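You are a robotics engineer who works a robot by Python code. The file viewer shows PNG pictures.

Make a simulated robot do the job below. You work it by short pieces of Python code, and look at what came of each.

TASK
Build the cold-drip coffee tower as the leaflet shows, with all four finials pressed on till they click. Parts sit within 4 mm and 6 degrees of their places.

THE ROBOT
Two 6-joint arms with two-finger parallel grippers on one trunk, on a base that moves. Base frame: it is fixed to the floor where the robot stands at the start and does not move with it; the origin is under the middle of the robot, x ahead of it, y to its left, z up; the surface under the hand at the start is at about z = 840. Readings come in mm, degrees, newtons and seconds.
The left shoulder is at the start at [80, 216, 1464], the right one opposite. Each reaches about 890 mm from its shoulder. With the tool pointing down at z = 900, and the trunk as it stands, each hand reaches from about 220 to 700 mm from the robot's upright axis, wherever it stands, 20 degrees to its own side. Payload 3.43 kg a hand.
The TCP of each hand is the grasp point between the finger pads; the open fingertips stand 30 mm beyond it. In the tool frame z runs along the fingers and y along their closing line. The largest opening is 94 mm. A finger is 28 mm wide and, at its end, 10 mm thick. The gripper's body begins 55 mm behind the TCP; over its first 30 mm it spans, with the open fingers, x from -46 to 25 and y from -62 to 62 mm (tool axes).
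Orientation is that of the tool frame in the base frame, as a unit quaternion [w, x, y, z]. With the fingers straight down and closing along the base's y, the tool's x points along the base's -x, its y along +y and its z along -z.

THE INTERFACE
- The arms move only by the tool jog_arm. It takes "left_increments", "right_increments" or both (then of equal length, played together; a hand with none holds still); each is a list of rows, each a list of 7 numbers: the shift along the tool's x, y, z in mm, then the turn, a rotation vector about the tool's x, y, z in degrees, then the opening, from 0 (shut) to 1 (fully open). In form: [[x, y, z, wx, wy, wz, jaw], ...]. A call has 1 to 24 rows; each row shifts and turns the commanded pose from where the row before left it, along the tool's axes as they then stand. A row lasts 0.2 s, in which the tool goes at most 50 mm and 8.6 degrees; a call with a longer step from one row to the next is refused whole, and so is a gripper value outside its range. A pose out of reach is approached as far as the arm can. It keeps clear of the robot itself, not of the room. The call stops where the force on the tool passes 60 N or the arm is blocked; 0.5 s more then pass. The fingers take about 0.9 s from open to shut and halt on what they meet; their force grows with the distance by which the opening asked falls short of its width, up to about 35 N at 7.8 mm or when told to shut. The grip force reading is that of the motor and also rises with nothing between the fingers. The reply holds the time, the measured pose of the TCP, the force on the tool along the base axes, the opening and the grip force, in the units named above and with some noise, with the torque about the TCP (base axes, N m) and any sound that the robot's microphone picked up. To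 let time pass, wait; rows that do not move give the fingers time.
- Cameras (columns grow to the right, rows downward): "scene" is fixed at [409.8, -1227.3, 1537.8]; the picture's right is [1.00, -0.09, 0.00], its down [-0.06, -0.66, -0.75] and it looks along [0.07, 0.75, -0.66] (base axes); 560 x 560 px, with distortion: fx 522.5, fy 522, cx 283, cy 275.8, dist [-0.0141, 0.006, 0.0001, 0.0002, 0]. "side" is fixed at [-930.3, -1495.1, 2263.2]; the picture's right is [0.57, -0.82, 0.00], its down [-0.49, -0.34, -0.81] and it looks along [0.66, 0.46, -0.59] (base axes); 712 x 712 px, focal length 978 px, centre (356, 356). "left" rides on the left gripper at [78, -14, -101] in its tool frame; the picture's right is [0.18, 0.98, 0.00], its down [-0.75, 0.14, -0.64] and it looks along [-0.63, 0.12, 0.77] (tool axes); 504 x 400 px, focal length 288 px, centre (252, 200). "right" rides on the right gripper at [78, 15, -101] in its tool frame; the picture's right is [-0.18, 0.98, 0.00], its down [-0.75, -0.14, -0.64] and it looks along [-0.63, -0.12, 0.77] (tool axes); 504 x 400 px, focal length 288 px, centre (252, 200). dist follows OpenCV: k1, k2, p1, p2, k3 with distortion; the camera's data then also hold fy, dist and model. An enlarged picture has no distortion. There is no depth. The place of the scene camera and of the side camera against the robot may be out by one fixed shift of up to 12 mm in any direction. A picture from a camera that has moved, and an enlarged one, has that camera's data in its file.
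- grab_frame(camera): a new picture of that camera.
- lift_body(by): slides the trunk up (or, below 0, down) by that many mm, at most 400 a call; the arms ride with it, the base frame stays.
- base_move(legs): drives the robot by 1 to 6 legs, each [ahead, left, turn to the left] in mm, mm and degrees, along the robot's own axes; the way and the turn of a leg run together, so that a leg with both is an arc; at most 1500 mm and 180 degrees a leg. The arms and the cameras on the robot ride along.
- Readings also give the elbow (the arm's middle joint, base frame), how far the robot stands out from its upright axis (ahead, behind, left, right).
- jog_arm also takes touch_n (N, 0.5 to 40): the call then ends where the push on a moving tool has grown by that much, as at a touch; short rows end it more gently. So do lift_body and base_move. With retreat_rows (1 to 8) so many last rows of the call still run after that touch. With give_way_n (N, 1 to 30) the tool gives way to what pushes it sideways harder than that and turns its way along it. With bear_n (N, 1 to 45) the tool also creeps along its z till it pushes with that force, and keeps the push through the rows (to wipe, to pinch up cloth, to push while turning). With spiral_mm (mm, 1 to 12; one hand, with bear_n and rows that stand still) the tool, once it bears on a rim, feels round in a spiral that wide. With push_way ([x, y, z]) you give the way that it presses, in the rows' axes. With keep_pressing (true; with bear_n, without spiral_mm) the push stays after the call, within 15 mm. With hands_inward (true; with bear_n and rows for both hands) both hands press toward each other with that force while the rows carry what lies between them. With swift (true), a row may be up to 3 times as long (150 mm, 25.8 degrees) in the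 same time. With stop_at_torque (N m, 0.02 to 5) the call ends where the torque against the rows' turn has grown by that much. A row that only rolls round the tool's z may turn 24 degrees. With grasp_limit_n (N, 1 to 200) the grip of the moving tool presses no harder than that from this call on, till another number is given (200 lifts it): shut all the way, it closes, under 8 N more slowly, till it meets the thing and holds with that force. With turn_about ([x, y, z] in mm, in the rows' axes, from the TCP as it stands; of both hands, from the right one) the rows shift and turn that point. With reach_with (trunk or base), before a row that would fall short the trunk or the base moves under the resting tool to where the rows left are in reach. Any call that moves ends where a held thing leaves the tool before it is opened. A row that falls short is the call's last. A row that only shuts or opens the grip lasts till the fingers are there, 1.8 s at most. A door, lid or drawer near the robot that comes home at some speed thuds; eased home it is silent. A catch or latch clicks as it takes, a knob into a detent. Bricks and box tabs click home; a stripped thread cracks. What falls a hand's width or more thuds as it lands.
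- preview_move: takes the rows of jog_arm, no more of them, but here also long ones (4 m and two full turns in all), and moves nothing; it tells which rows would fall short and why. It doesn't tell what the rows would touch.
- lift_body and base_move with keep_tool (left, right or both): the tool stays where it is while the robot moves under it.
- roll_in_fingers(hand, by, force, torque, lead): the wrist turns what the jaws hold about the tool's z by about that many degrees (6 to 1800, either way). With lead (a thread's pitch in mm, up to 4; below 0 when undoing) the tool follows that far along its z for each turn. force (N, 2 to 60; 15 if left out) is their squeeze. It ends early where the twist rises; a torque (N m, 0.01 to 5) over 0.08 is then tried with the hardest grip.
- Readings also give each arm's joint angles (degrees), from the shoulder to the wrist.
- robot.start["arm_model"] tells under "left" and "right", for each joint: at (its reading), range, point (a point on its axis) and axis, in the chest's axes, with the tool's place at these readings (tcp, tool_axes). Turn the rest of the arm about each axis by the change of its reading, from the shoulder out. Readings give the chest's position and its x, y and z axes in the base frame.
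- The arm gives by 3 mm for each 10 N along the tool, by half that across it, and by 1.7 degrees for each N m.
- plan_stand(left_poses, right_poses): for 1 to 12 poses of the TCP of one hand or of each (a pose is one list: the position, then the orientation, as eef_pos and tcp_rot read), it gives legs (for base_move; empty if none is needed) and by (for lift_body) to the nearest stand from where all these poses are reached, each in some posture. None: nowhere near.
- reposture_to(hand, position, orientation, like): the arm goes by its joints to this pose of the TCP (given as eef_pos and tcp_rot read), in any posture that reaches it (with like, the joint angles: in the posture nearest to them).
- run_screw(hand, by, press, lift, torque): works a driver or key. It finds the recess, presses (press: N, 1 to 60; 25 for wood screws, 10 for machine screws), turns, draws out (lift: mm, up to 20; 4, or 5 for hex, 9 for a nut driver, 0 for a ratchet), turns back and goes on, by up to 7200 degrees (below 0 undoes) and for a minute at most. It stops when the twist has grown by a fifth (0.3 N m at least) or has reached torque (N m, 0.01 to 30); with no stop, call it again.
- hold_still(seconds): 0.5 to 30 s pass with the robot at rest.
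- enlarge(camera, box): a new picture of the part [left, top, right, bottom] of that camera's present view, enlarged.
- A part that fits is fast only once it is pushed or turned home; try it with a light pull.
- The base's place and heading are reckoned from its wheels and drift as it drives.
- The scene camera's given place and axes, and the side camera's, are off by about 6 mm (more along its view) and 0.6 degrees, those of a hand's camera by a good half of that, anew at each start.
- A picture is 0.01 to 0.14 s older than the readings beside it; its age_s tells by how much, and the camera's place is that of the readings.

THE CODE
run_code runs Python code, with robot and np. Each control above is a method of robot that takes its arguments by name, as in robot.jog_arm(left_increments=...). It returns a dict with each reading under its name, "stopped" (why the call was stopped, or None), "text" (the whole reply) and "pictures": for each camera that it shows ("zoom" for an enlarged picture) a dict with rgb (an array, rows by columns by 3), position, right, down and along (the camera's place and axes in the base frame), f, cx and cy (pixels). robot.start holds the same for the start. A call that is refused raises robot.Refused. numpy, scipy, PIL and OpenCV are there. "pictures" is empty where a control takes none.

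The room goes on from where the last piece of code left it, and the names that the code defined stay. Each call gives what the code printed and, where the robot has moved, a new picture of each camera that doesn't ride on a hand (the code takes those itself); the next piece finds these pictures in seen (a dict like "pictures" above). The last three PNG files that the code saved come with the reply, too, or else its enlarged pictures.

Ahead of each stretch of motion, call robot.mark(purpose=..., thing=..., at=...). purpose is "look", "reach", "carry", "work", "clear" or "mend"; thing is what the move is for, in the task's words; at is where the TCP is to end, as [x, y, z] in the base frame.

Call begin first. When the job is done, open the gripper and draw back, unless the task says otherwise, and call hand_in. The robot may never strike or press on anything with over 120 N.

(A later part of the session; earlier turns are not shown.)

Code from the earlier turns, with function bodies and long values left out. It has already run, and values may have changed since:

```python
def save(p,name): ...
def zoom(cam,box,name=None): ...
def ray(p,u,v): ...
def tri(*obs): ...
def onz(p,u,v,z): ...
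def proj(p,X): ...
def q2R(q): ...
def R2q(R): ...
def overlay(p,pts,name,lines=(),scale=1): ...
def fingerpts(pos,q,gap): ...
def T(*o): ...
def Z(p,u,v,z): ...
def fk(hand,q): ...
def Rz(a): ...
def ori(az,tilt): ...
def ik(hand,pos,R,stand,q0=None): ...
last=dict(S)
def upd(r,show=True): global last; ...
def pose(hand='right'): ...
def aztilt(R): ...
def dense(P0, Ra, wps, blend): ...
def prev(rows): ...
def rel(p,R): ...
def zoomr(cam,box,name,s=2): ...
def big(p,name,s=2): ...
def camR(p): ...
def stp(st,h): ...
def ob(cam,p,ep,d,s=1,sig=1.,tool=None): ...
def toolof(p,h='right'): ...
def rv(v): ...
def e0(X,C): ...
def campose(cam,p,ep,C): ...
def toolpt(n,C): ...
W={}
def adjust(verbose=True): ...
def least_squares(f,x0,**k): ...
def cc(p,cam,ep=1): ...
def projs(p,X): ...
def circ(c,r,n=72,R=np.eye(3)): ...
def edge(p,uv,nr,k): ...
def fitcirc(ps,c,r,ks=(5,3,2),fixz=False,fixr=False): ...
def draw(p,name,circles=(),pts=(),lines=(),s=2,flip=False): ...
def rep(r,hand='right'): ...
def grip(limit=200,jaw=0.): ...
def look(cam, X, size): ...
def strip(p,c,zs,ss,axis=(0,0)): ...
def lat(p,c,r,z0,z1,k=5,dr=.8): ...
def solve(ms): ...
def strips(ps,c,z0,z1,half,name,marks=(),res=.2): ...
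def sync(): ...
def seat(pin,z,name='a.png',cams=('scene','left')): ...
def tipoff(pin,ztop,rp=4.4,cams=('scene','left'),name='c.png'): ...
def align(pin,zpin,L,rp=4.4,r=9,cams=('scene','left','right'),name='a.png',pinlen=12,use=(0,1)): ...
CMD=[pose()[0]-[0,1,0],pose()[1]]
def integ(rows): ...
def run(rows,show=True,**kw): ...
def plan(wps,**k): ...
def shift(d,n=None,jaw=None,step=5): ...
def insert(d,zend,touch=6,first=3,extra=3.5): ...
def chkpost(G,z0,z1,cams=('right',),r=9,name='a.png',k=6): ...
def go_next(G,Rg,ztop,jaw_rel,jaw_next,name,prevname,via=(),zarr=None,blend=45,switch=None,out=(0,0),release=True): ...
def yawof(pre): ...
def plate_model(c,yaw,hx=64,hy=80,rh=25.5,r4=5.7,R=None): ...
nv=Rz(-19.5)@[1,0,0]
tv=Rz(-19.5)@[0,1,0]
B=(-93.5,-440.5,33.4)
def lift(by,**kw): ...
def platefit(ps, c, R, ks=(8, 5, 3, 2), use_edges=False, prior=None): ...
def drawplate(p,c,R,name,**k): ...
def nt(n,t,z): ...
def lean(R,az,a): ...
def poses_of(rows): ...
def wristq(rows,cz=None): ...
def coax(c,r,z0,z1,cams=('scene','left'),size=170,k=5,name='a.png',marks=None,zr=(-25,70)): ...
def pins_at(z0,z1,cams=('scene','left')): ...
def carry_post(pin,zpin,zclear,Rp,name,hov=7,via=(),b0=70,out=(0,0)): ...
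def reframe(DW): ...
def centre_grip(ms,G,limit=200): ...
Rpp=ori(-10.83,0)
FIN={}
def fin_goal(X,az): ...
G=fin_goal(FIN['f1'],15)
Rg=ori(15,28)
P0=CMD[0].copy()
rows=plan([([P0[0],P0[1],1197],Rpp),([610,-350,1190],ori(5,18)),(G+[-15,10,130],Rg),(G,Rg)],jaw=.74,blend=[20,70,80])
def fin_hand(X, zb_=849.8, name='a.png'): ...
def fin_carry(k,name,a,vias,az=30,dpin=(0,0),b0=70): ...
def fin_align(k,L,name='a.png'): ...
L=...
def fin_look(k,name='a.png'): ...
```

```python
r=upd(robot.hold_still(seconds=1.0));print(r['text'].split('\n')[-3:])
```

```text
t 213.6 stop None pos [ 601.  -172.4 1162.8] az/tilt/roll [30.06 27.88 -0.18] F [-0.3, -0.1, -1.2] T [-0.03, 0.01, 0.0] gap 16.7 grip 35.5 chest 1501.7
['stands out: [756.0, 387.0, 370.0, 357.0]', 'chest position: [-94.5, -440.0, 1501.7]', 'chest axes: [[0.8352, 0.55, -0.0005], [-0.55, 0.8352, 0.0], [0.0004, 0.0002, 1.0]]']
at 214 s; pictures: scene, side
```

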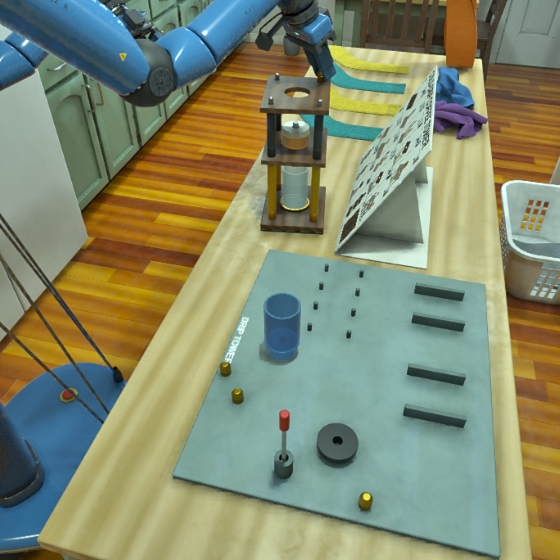

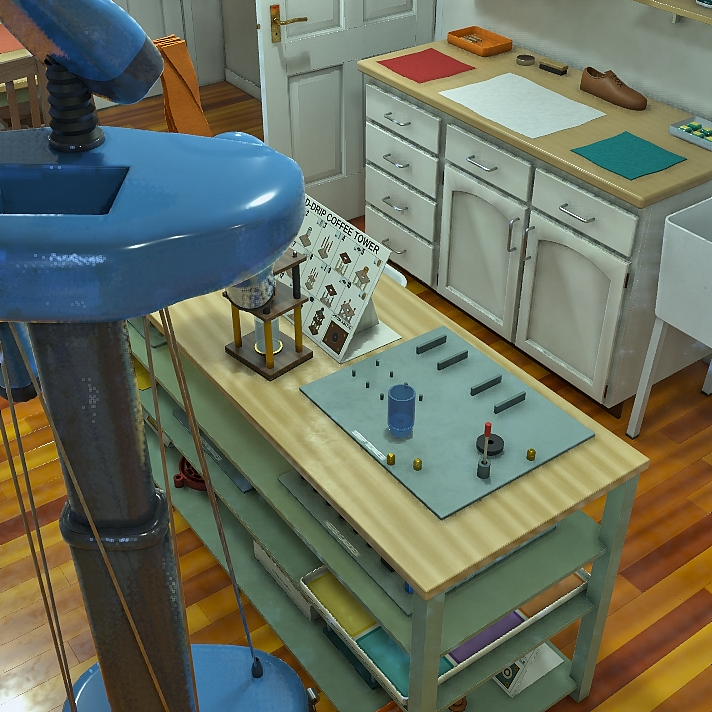

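```python
G=fin_goal(FIN['f4'],8);Rg=ori(8,28)
go_next(G,Rg,1215,.42,.42,'finial 2','finial 1',zarr=1060,blend=[25,90,70],via=[([595,-400,1200],None)])
c,loc=fin_hand(FIN['f4'],850.6)
ps=[look(c_,[*W['FL'][:2],1135],90) for c_ in('scene','left')];strips(ps,W['FL'],1105,1160,18,'b.png',[(9,1125.6,1142.6)],res=.12)
```

```text
t 214.5 stop None pos [ 600.1  -171.14 1163.93] az/tilt/roll [30.22 27.85 -0.07] F [-0.7, -0.7, -0.4] T [0.0, -0.01, 0.01] gap 39.6 grip 0.0 chest 1501.7
   meas-cmd [-0.7  0.7  0.8]
27 rows: every row is in reach
t 220.3 stop None pos [ 555.11 -923.21  932.81] az/tilt/roll [ 7.84 28.18  0.15] F [0.0, -0.3, 0.3] T [0.02, 0.01, -0.02] gap 39.6 grip 0.1 chest 1501.7
   meas-cmd [-3.4  0.5 -1.9]
t 221.4 stop None pos [ 556.1  -924.3   887.21] az/tilt/roll [ 7.83 28.29  0.1 ] F [0.1, -0.7, 0.6] T [-0.04, -0.02, 0.0] gap 39.6 grip 0.2 chest 1501.7
   meas-cmd [-1.6 -0.7  0.9]
finial [ 558.06 -922.57  875.96] res 0.3 silhouette [ 562.5  -922.42] 9.0 in hand: ahead, left, up [  2.18   1.45 -11.25]
at 221 s; pictures: scene, side, a.png, b.png
```

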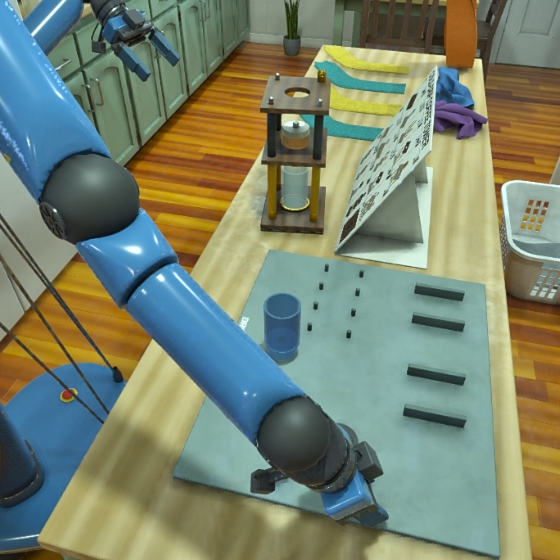

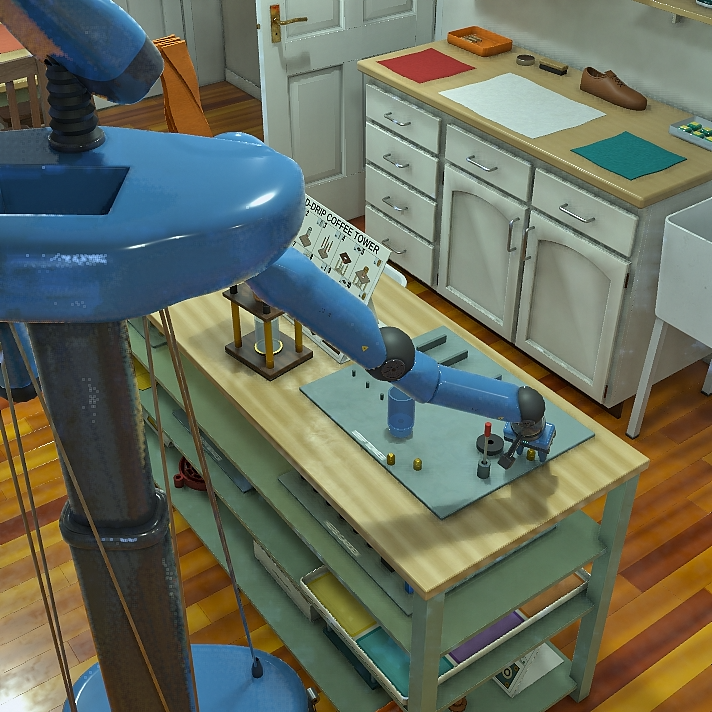

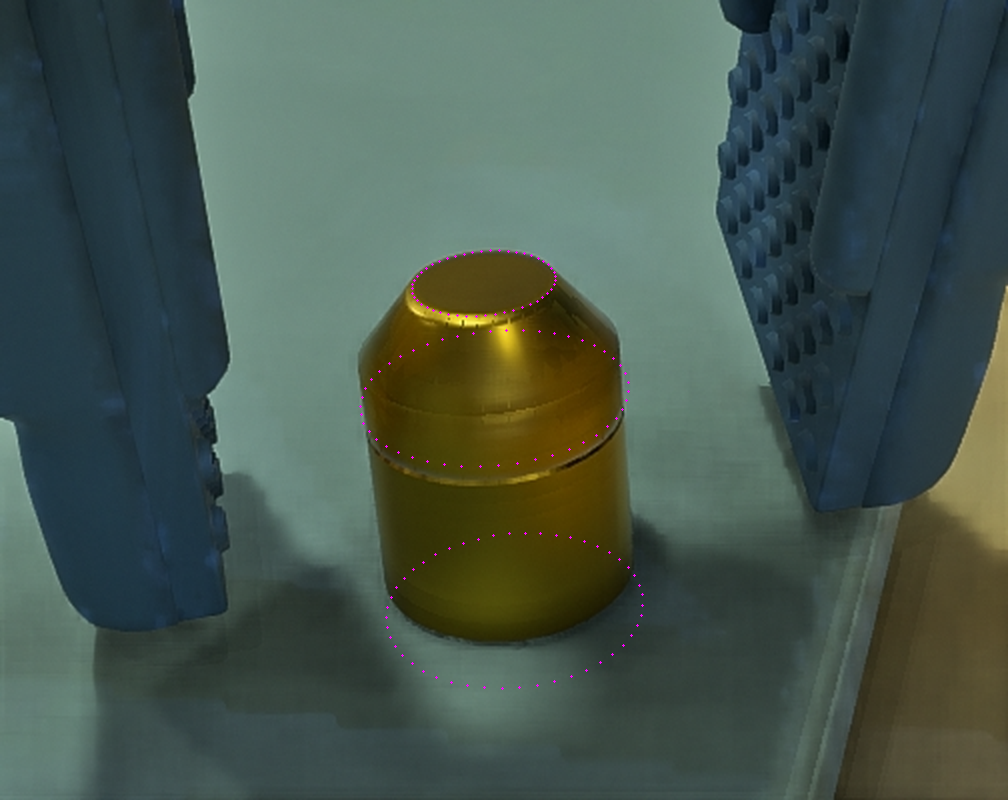

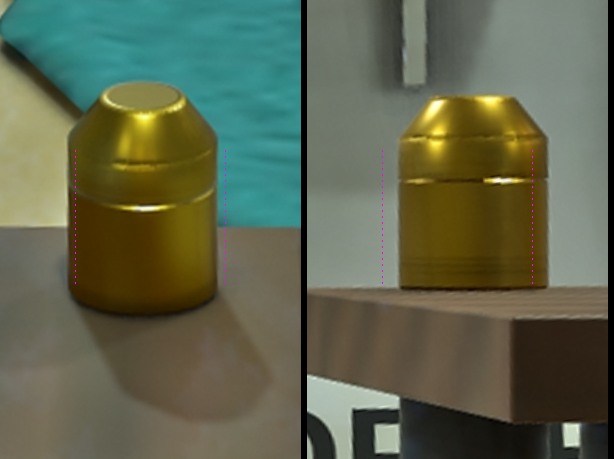

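```python
def fin_align(k,L,name='a.png'):
    pin=W[k];zb_=pose()[0][2]-L
    ps=[look(c_,[pin[0],pin[1],1145],90) for c_ in('scene','left','right')]
    mp=[lat(p,pin,4.45,1127.5,1134,k=4,dr=.2) for p in ps]
    mf=[lat(p,pin,8.9,zb_+a,zb_+b,k=6,dr=.25) for p,(a,b) in zip(ps,((0,2),(1.5,4),(4,12)))]
    print('pin',[round(float(m[0]),2) for m in mp],'finial',[round(float(m[0]),2) for m in mf],'dirs',[m[1].round(2) for m in mp])
    d,e=solve([(f[0]-p[0],p[1]) for f,p in zip(mf,mp)]);print('finial minus pin',d,'resid',e)
    strips(ps,pin,1118,zb_+34,18,name,[(4.45,1126,1136),(9,zb_,zb_+17)],res=.1);return d
def fin_carry(k,name,a,vias,az=30,dpin=(0,0),b0=70,v=48):
    P0=CMD[0].copy();L=pose()[0][2]-850.3;Rp=ori(az,28);pin=W[k]+[*dpin,0]
    tgt=np.array([pin[0],pin[1],1138.5+7+L])-a*(Rz(az)@[1,0,0])
    rows=plan([(P0+[0,0,130],None)]+vias+[(tgt+[0,0,20],Rp),(tgt,Rp)],jaw=0,blend=[b0]+[80]*len(vias)+[18],v=v)
    if 'every row' not in prev(rows): print(wristq(rows));return None
    robot.mark(purpose='carry',thing=name,at=[float(tgt[0]),float(tgt[1]),float(1125.6+L)])
    run(rows);return L
robot.mark(purpose='reach',thing='finial 2',at=[float(x) for x in G])
grip(200)
if 15<last['right_finger_gap']<20:
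    L=fin_carry('FR','finial 2',6,[([580,-420,1195],None)],dpin=(-.8,-1))
    if L: d=fin_align('FR',L)
```

```text
t 222.1 stop None pos [ 556.74 -924.57  887.07] az/tilt/roll [ 7.96 27.7   0.23] F [-0.3, 0.7, 0.8] T [0.0, 0.0, -0.01] gap 16.7 grip 35.2 chest 1501.7
   meas-cmd [-0.6 -0.8  0.5]
21 rows: every row is in reach
t 227.2 stop None pos [ 575.47 -293.01 1179.83] az/tilt/roll [30.05 27.87 -0.16] F [-0.1, -0.6, 0.1] T [0.01, 0.03, -0.01] gap 16.7 grip 35.1 chest 1501.7
   meas-cmd [-0.3 -0.9 -2.4]
pin [-0.15, 2.5, 3.05] finial [-0.3, 2.25, 2.85] dirs [array([ 0.98, -0.17]), array([-0.57, -0.82]), array([ 0.4 , -0.92])]
finial minus pin [-0.05  0.27] resid [ 0.06  0.06 -0.06]
at 227 s; pictures: scene, side, a.png
```

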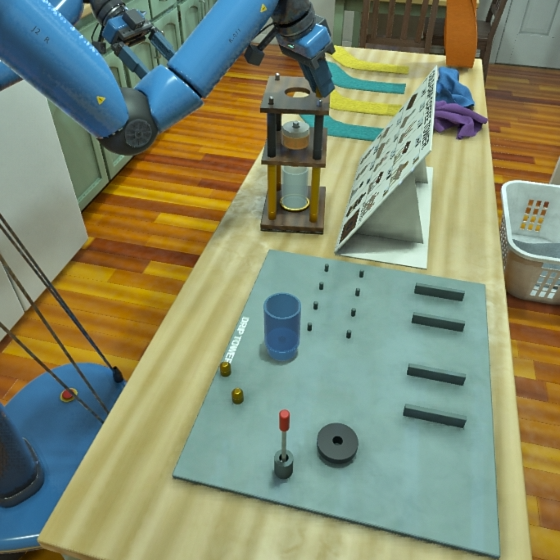

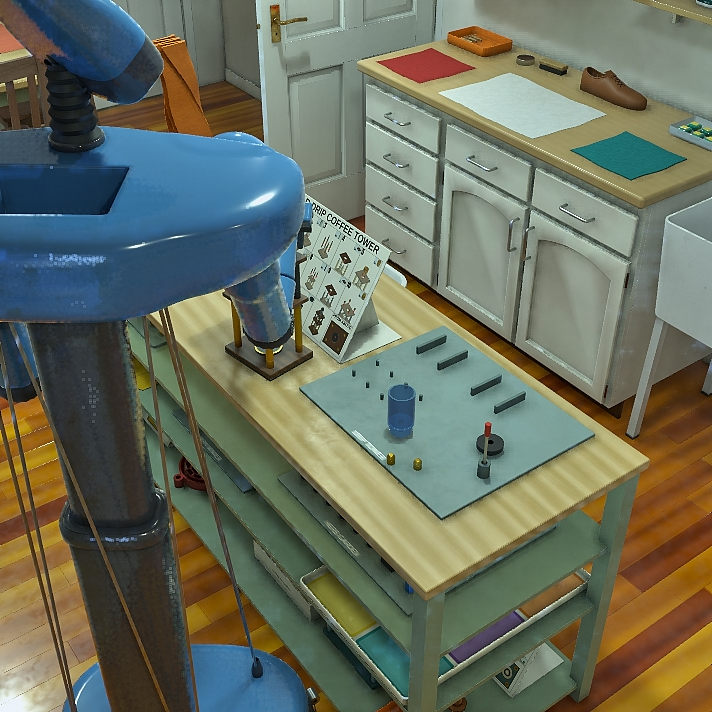

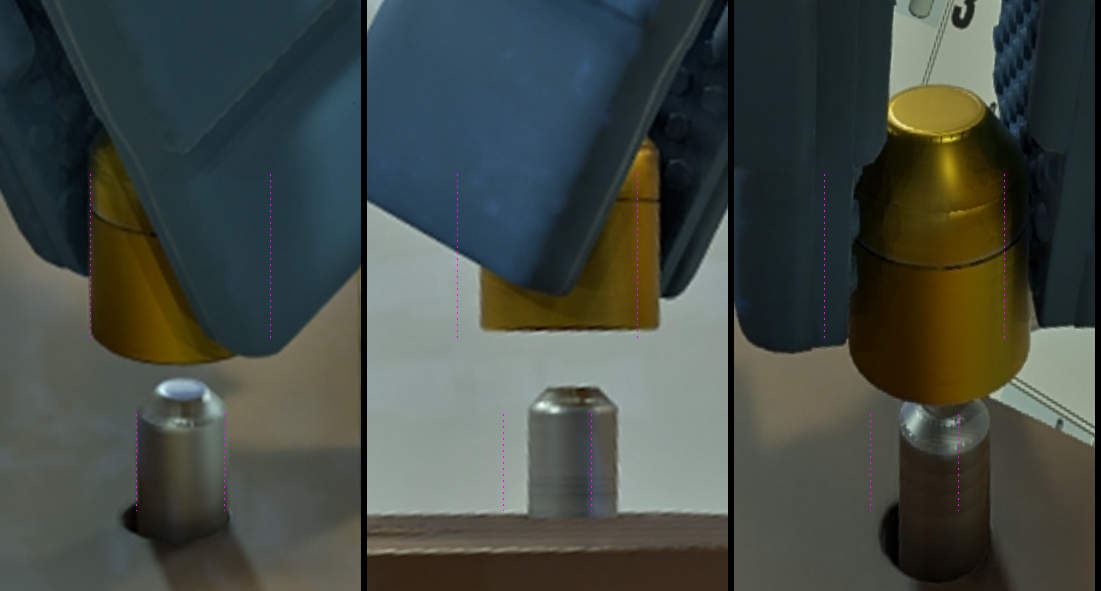

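```python
def fin_press(k,d,L,name):
    robot.mark(purpose='work',thing=name,at=[float(CMD[0][0]),float(CMD[0][1]),float(1125.6+L)])
    r=insert(d,1125.6+L,touch=7,first=2,extra=3.5);print('bottom z',pose()[0][2]-L,'SNAP' if 'snap' in r['text'] or 'click' in r['text'] else 'no sound')
    fin_look(k);return r
r=fin_press('FR',d,L,'finial 2')
```

```text
t 228.9 stop None pos [ 575.31 -292.24 1161.96] az/tilt/roll [30.04 27.95 -0.09] F [0.1, -0.2, 3.5] T [0.0, -0.03, 0.01] gap 16.7 grip 35.0 chest 1501.7
   meas-cmd [-0.4  0.4  1.3]
bottom z 1125.19 no sound
at 229 s; pictures: scene, side, a.png
```

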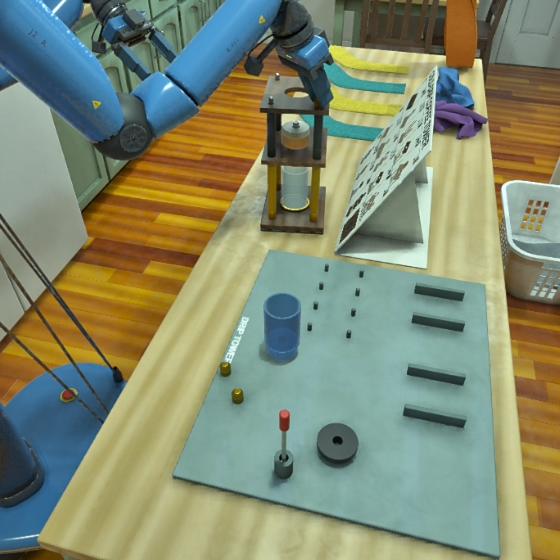

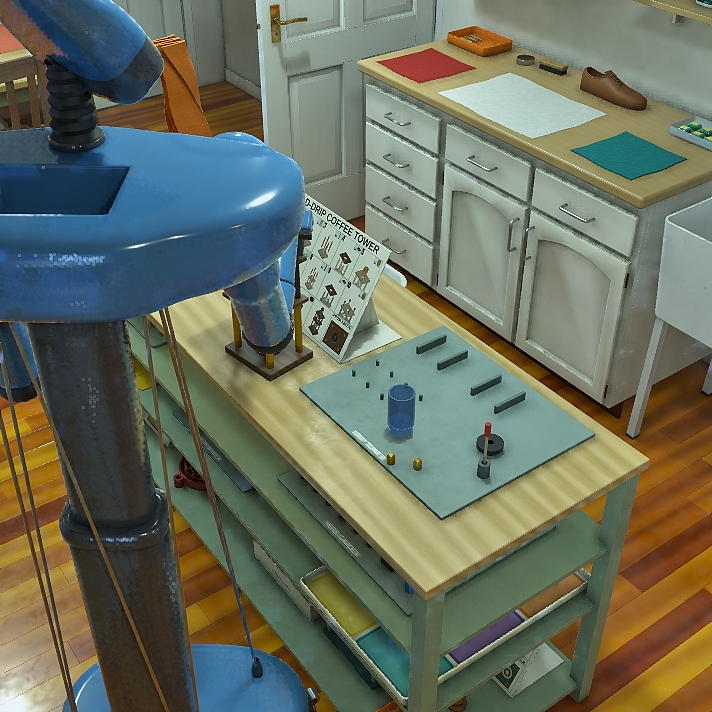

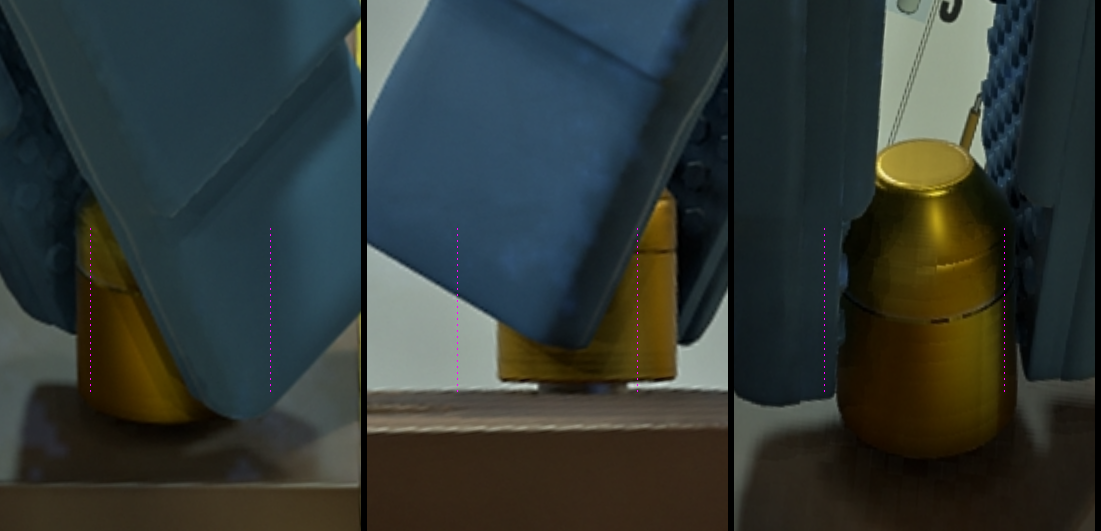

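```python
u30=Rz(30)@[1,0,0]
r=run(shift(1.2*u30+[0,0,-4],n=3),touch_n=12);print(r['text'].split('\n')[-2:])
fin_look('FR')
```

```text
t 229.7 stop None pos [ 574.14 -291.61 1161.56] az/tilt/roll [29.96 28.25  0.03] F [0.9, 0.7, 8.0] T [0.09, -0.02, 0.03] gap 16.7 grip 35.0 chest 1501.5
   ['heard: snap']
   meas-cmd [-2.5  0.3  4.5]
['chest axes: [[0.8352, 0.55, 0.0007], [-0.55, 0.8352, -0.0003], [-0.0008, -0.0001, 1.0]]', 'heard: snap']
at 230 s; pictures: scene, side, a.png
```

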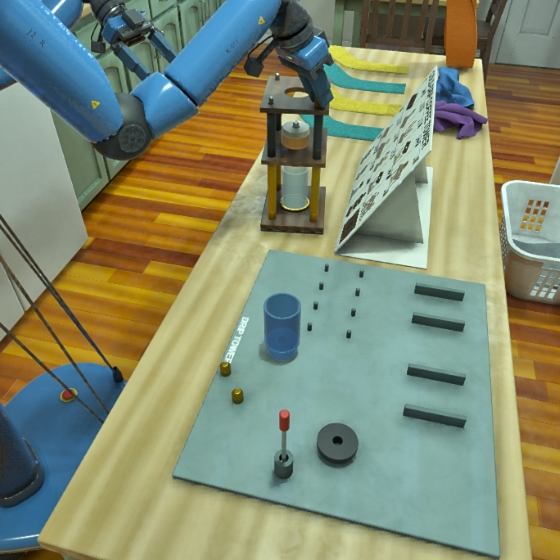

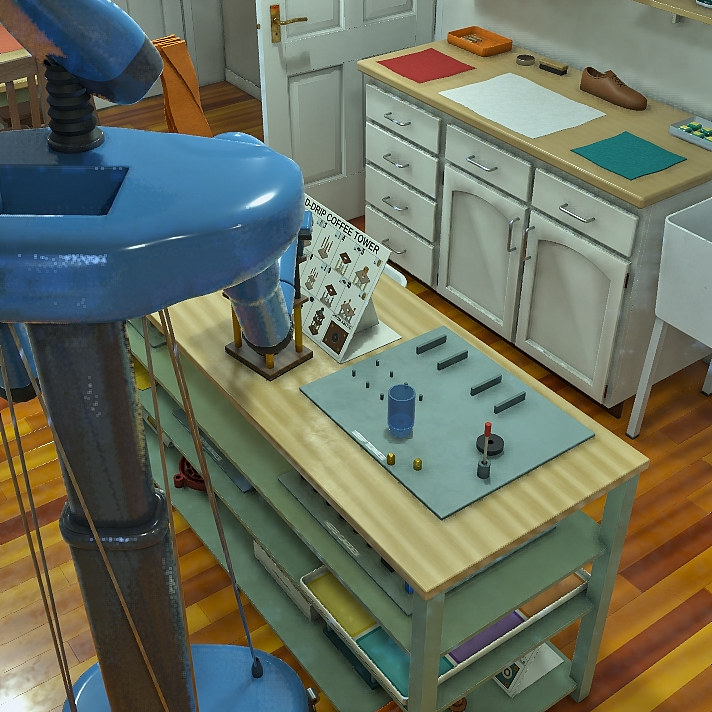

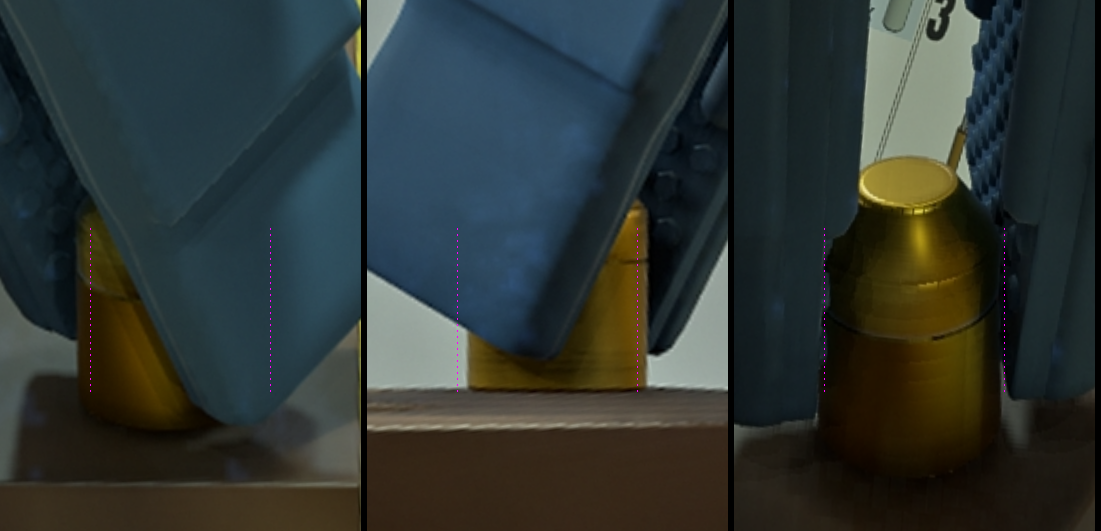

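```python
r=run(shift(-1.2*u30+[0,0,5.5],n=2)+[[0,0,0,0,0,0,0]]*3)
fin_look('FR')
```

```text
t 230.8 stop None pos [ 575.24 -292.04 1161.62] az/tilt/roll [30.05 27.96 -0.03] F [-0.2, 0.8, -1.6] T [0.07, 0.01, 0.01] gap 16.7 grip 35.3 chest 1501.3
   meas-cmd [ 2.1  0.2 -5.4]
at 231 s; pictures: scene, side, a.png
```

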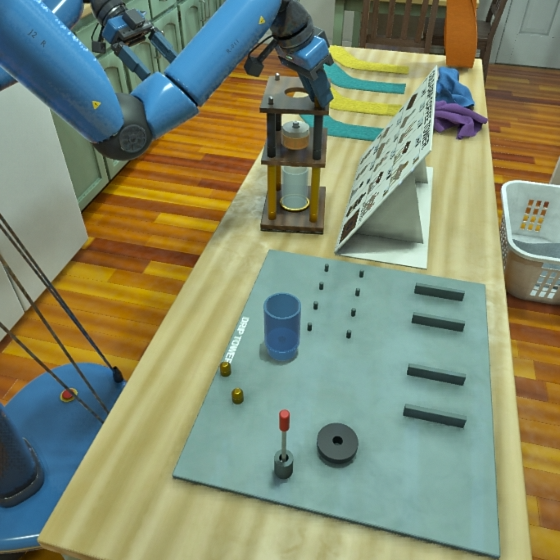

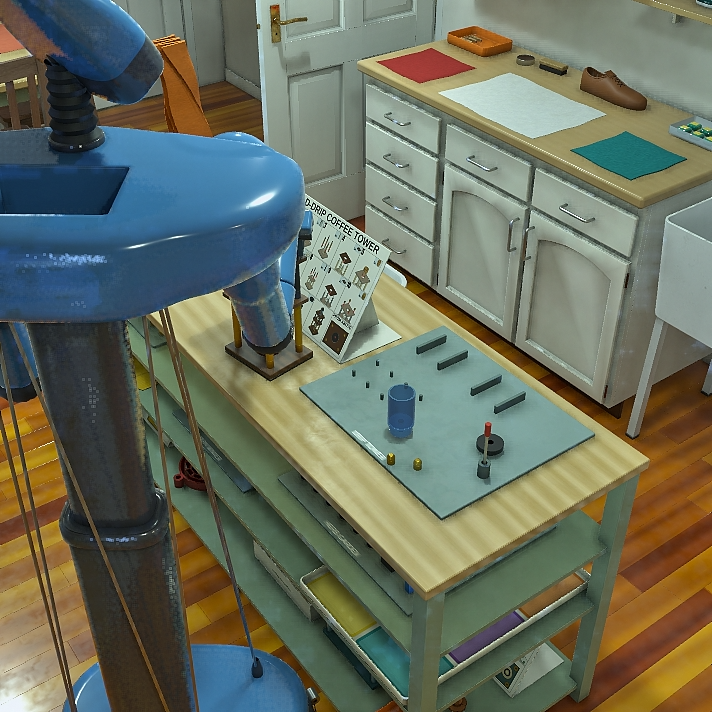

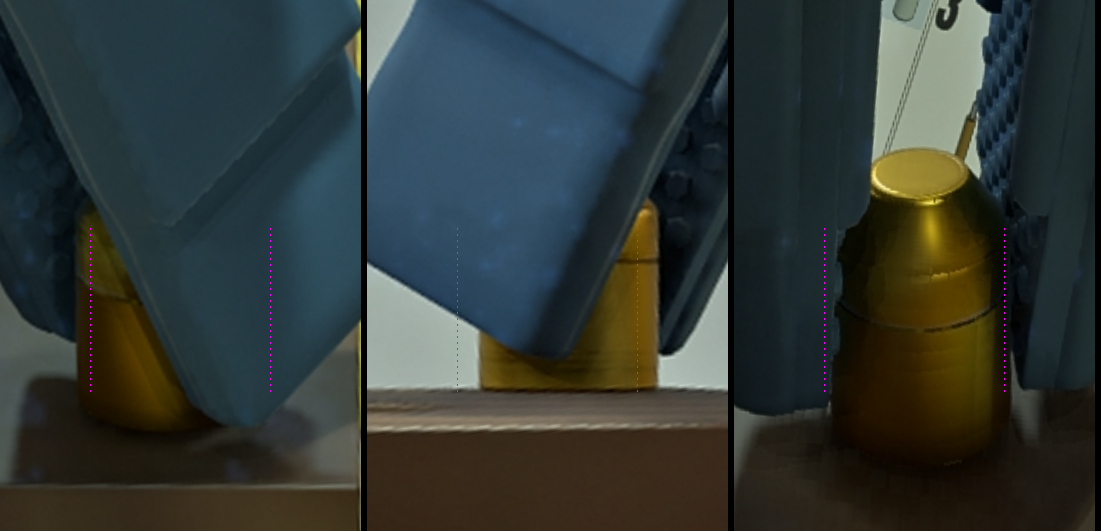

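```python
G=fin_goal(FIN['f2']+[0,-.8,0],-10);Rg=ori(-10,28)
go_next(G,Rg,1212,.42,.42,'finial 3','finial 2',zarr=1010,blend=[25,80,80],via=[([520,-430,1170],ori(20,30))],out=(-6,-4))
c,loc=fin_hand(FIN['f2'],849.2)
ps=[look(c_,[*W['FR'][:2],1135],90) for c_ in('scene','left')];strips(ps,W['FR'],1105,1160,18,'b.png',[(9,1125.6,1142.6)],res=.12)
```

```text
t 231.6 stop None pos [ 575.17 -292.67 1163.5 ] az/tilt/roll [30.05 27.97 -0.07] F [-0.9, 0.0, -0.5] T [0.0, -0.02, 0.01] gap 39.8 grip 0.1 chest 1501.4
   meas-cmd [-0.1 -0.6  1.9]
19 rows: right hand would fall short: row 12, 13, 14, 15, 16, 17, 18, 19 (row 12: the arm would meet the robot's body; short by 29.0 mm and 3.0 degrees; no clear posture reaches the last pose from here; it does with the base 0.0 mm ahead and 100.0 to the left; it does with the tool turned by [-15.0, 24.0, -10.0] degrees about the base axes; with reach_with the robot looks for a place from which the rows are in reach)
Traceback (most recent call last):
  File "code94", line 3, in <module>
    c,loc=fin_hand(FIN['f2'],849.2)
          ~~~~~~~~^^^^^^^^^^^^^^^^^
  File "code85", line 10, in fin_hand
    kr=look('right',[X[0],X[1],zb_+14],70);m=lat(kr,X,9,zb_+6,zb_+15,k=7,dr=.6);X1=np.array([*(X[:2]+m[0]*m[1]),zb_+24.2])
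  File "code30", line 20, in look
    raw=zoom(cam,[int(round(u-h)),int(round(v-hv)),int(round(u+h)),int(round(v+hv))]);o=cc(raw,cam);o['raw']=raw;return o
  File "code2", line 2, in zoom
    r=robot.enlarge(camera=cam,box=box); p=r['pictures']['zoom']
Refused: 818 is not a number from 0 to 504
at 232 s; pictures: scene, side
```

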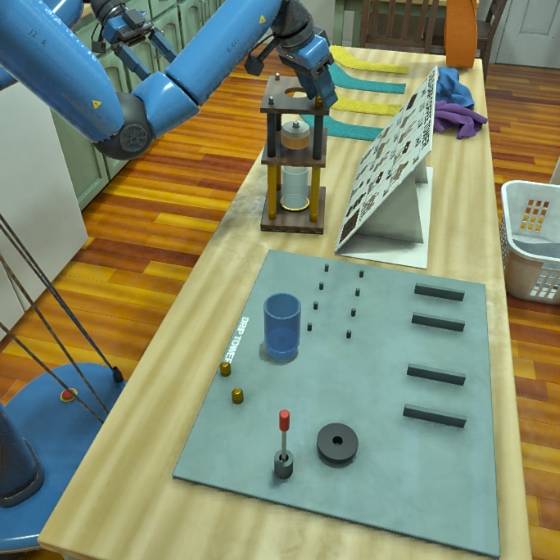

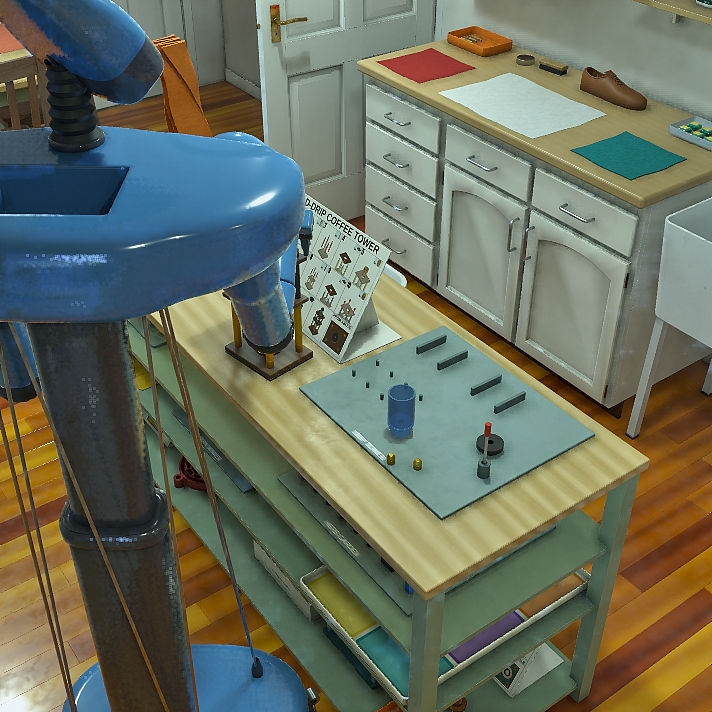

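```python
def mk_next(G,Rg,ztop,zarr,via,out=(-6,-4),jr=.42,jn=.42,blend=None,start=None,v=44):
    P0=(CMD if start is None else start)[0]
    rows=plan([([P0[0]+out[0],P0[1]+out[1],ztop],None)]+list(via)+[([G[0],G[1],zarr],Rg),(G,Rg)],jaw=jr,blend=blend or [25]+[80]*len(via)+[70],v=v)
    for i,r_ in enumerate(rows): r_[6]=jr if i<6 else jn
    return rows
for f in('f2','f3'):
  for az,t in((-10,12),(-10,20),(20,20),(40,20),(40,28),(55,28),(70,28)):
    G=fin_goal(FIN[f],az);rows=mk_next(G,ori(az,t),1212,1000,[([520,-450,1160],ori(30,28))])
    print(f,az,t,len(rows),robot.preview_move(right_increments=rows[:24])['text'][:130],ik('right',G,ori(az,t),(*B,1501))[0])
```

```text
f2 -10 12 18 right hand would fall short: row 14, 15, 16, 17 (row 14: the arm would meet the robot's body; short by 33.0 mm and 2.0 degrees; th [ 56. -14.   0. 101.   3. -75. -13.]
f2 -10 20 18 right hand would fall short: row 12, 13, 14, 15, 16, 17, 18 (row 12: the arm would meet the robot's body; short by 20.0 mm and 3.0 [ 57. -18.   0. 103.   5. -65. -15.]
f2 20 20 18 right hand would fall short: row 13, 14, 15, 16, 17, 18 (row 13: the arm would meet the robot's body; short by 41.0 mm and 2.0 deg [ 65. -15.   0. 100.  16. -73. -55.]
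f2 40 20 18 every row is in reach [ 67. -11.   0.  97.  19. -81. -76.]
f2 40 28 18 right hand would fall short: row 14, 15, 16, 17 (row 14: the arm would meet the robot's body; short by 29.0 mm and 1.0 degrees; an [ 73. -12.   0.  95.  28. -80. -83.]
f2 55 28 18 every row is in reach [ 73.  -8.   0.  92.  28. -87. -97.]
f2 70 28 18 every row is in reach [  72.   -4.    0.   88.   26.  -93. -109.]
f3 -10 12 19 every row is in reach [ 64.  -8.   0.  95.   4. -76. -21.]
f3 -10 20 19 every row is in reach [ 66. -11.   0.  97.   8. -68. -25.]
f3 20 20 19 every row is in reach [ 72.  -7.   0.  94.  17. -76. -61.]
f3 40 20 19 every row is in reach [ 74.  -4.   0.  90.  20. -83. -82.]
f3 40 28 19 every row is in reach [ 78.  -4.   0.  88.  28. -82. -88.]
f3 55 28 19 every row is in reach [  78.    0.    0.   83.   28.  -89. -101.]
f3 70 28 19 every row is in reach [  77.    4.    0.   79.   26.  -94. -114.]
at 232 s; pictures: scene, side
```

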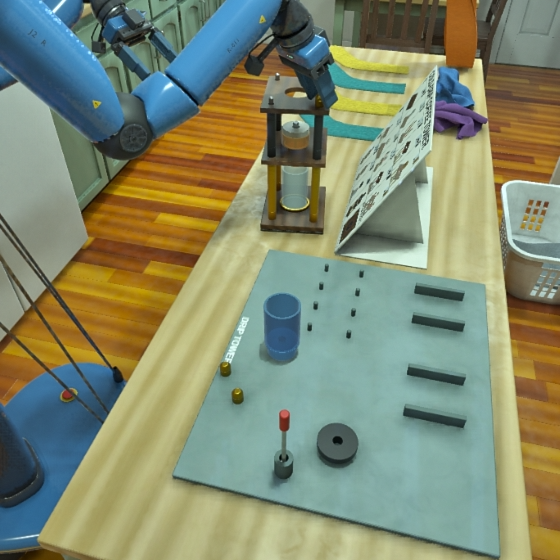

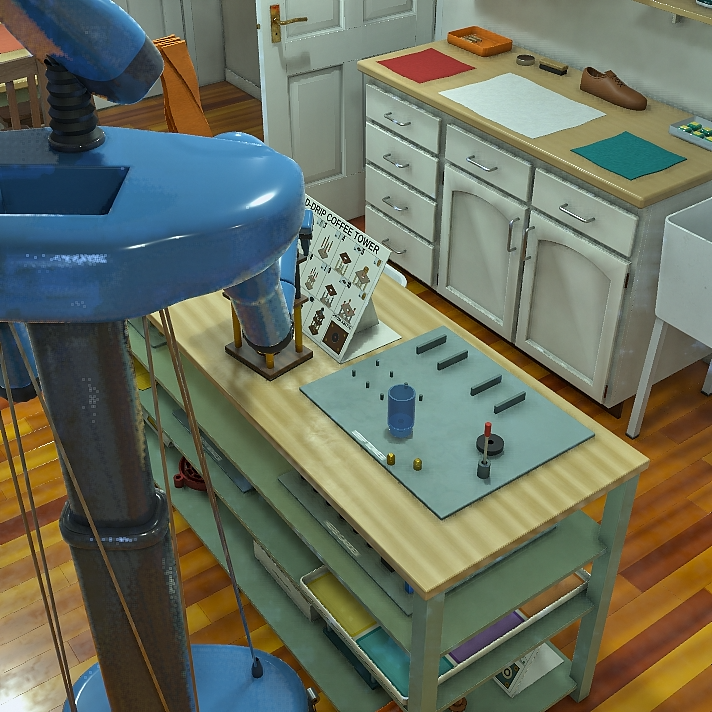

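```python
G=fin_goal(FIN['f2']+[0,-.8,0],60);Rg=ori(60,28)
rows=mk_next(G,Rg,1212,1005,[([520,-450,1160],ori(35,28))])
print(np.array([p for p,_ in poses_of(rows)]).round())
if 'every row' in prev(rows):
    robot.mark(purpose='reach',thing='finial 3',at=[float(x) for x in G])
    run(rows);c,loc=fin_hand(FIN['f2'],849.2)
    ps=[look(c_,[*W['FR'][:2],1135],90) for c_ in('scene','left')];strips(ps,W['FR'],1105,1160,18,'b.png',[(9,1125.6,1142.6)],res=.12)
```

```text
[[ 574. -293. 1172.]
 [ 571. -295. 1194.]
 [ 561. -323. 1203.]
 [ 548. -362. 1190.]
 [ 535. -402. 1176.]
 [ 520. -439. 1160.]
 [ 504. -475. 1142.]
 [ 485. -509. 1122.]
 [ 466. -542. 1100.]
 [ 447. -575. 1079.]
 [ 427. -608. 1058.]
 [ 408. -641. 1037.]
 [ 391. -670. 1009.]
 [ 381. -686.  971.]
 [ 379. -690.  935.]
 [ 379. -690.  909.]
 [ 379. -690.  893.]
 [ 379. -690.  887.]]
18 rows: every row is in reach
t 235.7 stop None pos [ 378.45 -690.1   886.9 ] az/tilt/roll [59.87 28.2  -0.19] F [-0.2, -0.3, 0.8] T [-0.03, 0.01, 0.02] gap 39.8 grip 0.1 chest 1501.4
   meas-cmd [-0.7  0.2  0.1]
finial [ 380.48 -684.02  873.4 ] res 0.29 silhouette [ 380.09 -685.23] 9.0 in hand: ahead, left, up [  6.28   1.3  -13.5 ]
at 236 s; pictures: scene, side, a.png, b.png
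```

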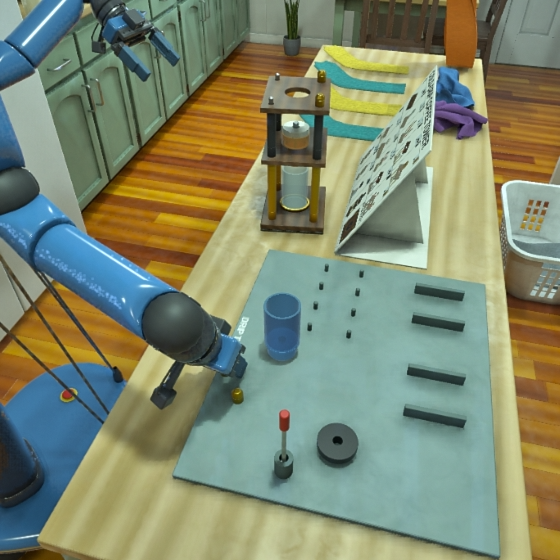

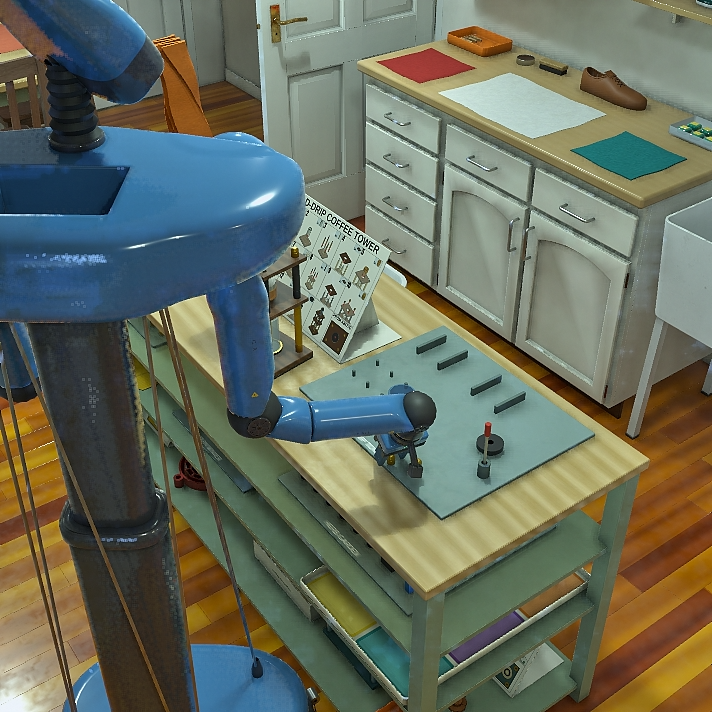

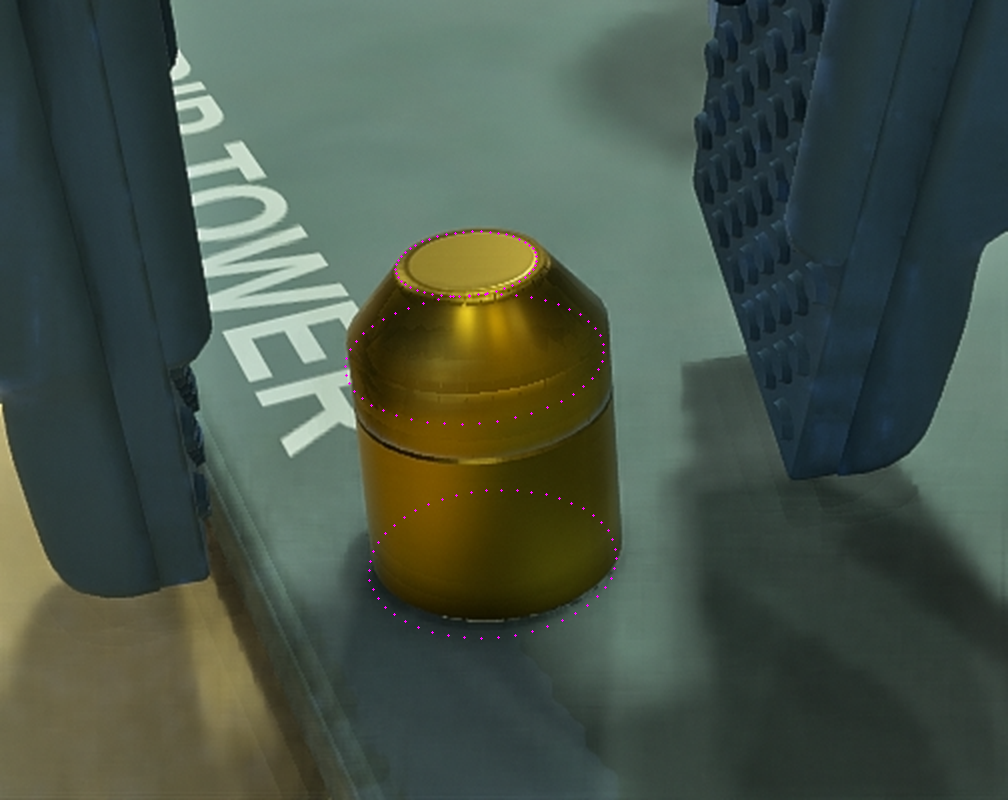

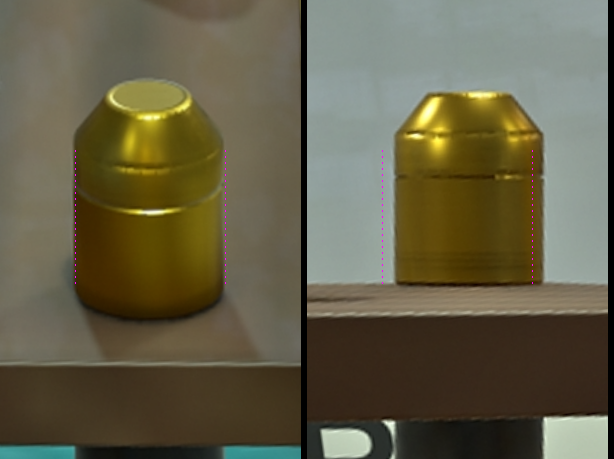

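```python
robot.mark(purpose='reach',thing='finial 3',at=[float(x) for x in G])
grip(200)
if 15<last['right_finger_gap']<20:
    L=fin_carry('NL','finial 3',5,[([520,-410,1192],ori(35,28))],dpin=(-.6,-1),b0=75,v=46)
    if L: d=fin_align('NL',L)
```

```text
t 236.4 stop None pos [ 378.49 -689.9   886.44] az/tilt/roll [59.87 28.2  -0.18] F [-0.9, 0.7, -0.3] T [-0.02, -0.02, 0.01] gap 16.9 grip 35.4 chest 1501.4
   meas-cmd [-0.5  0.4 -0.4]
20 rows: every row is in reach
t 240.8 stop None pos [ 507.48 -156.33 1180.77] az/tilt/roll [30.31 27.73  0.03] F [0.7, 0.0, -0.3] T [-0.01, -0.03, 0.0] gap 16.9 grip 35.1 chest 1501.4
   meas-cmd [-0.9  1.2 -0.8]
pin [-0.0, 0.9, 0.8] finial [-2.95, 2.0, -0.2] dirs [array([ 1.  , -0.09]), array([-0.43, -0.9 ]), array([ 0.38, -0.92])]
finial minus pin [-2.87  0.02] resid [ 0.09  0.11 -0.12]
at 241 s; pictures: scene, side, a.png
```

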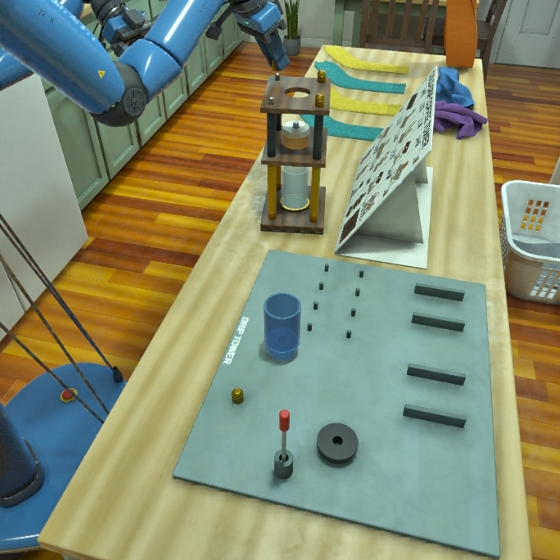

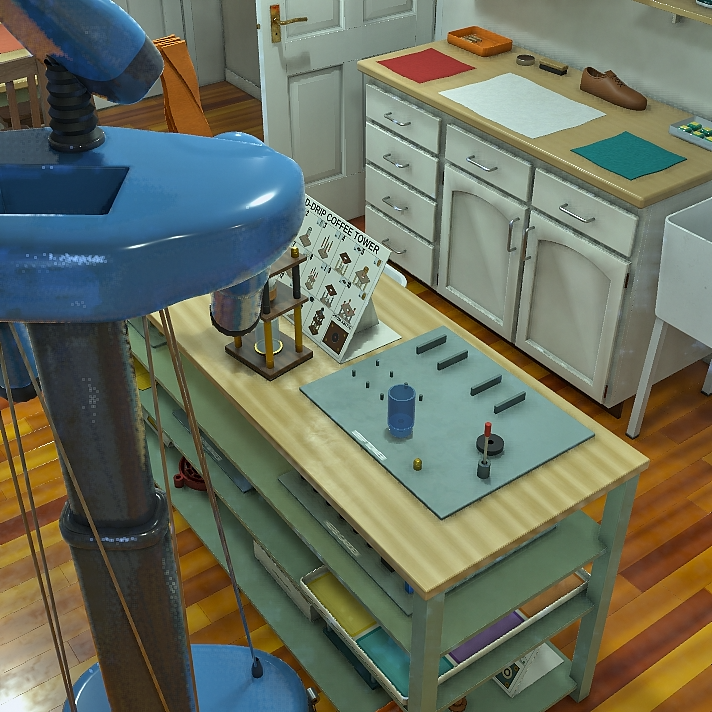

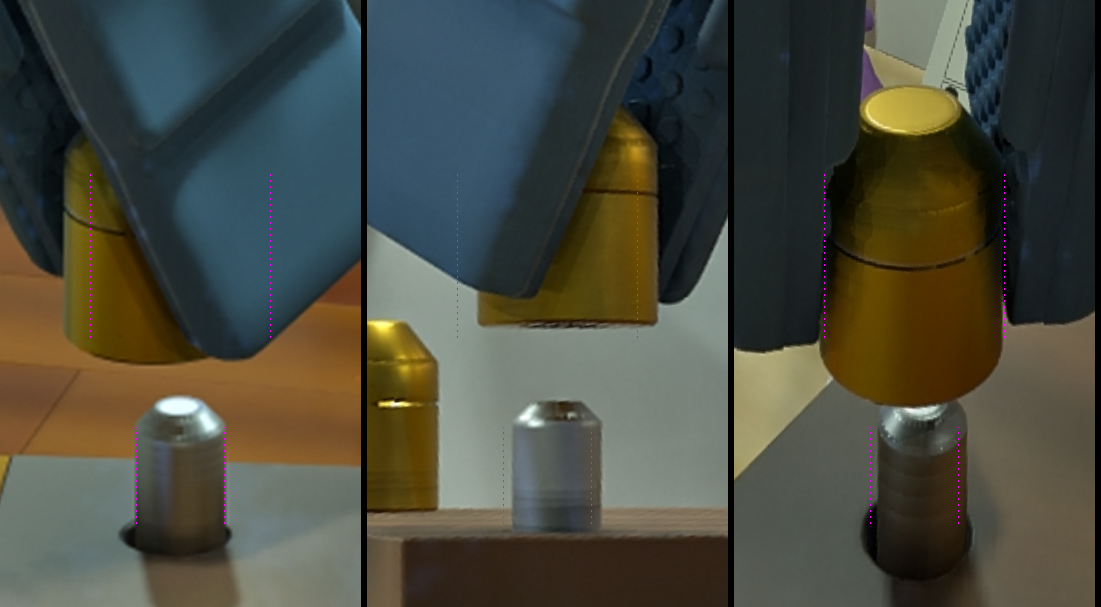

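```python
def fin_press(k,d,L,name):
    robot.mark(purpose='work',thing=name,at=[float(CMD[0][0]),float(CMD[0][1]),float(1125.6+L)])
    dz=pose()[0][2]-(1125.6+L)
    rows=shift([-d[0],-d[1],-3],n=2)+shift([0,0,-(dz-3)],step=4.5)+shift(1.2*u30+[0,0,-6],n=3)
    r=run(rows,touch_n=12);print('bottom z',pose()[0][2]-L,'SNAP' if 'snap' in r['text'] else 'no sound')
    fin_look(k);return r
r=fin_press('NL',[-2.7,0],L,'finial 3')
```

```text
t 242.9 stop None pos [ 512.13 -156.87 1160.59] az/tilt/roll [29.85 28.14  0.15] F [-1.7, -0.1, 11.0] T [-0.06, 0.11, 0.0] gap 16.9 grip 35.2 chest 1501.7
   ['heard: snap']
   meas-cmd [ 0.3 -0.2  4.2]
bottom z 1124.4499999999998 SNAP
at 243 s; pictures: scene, side, a.png
```

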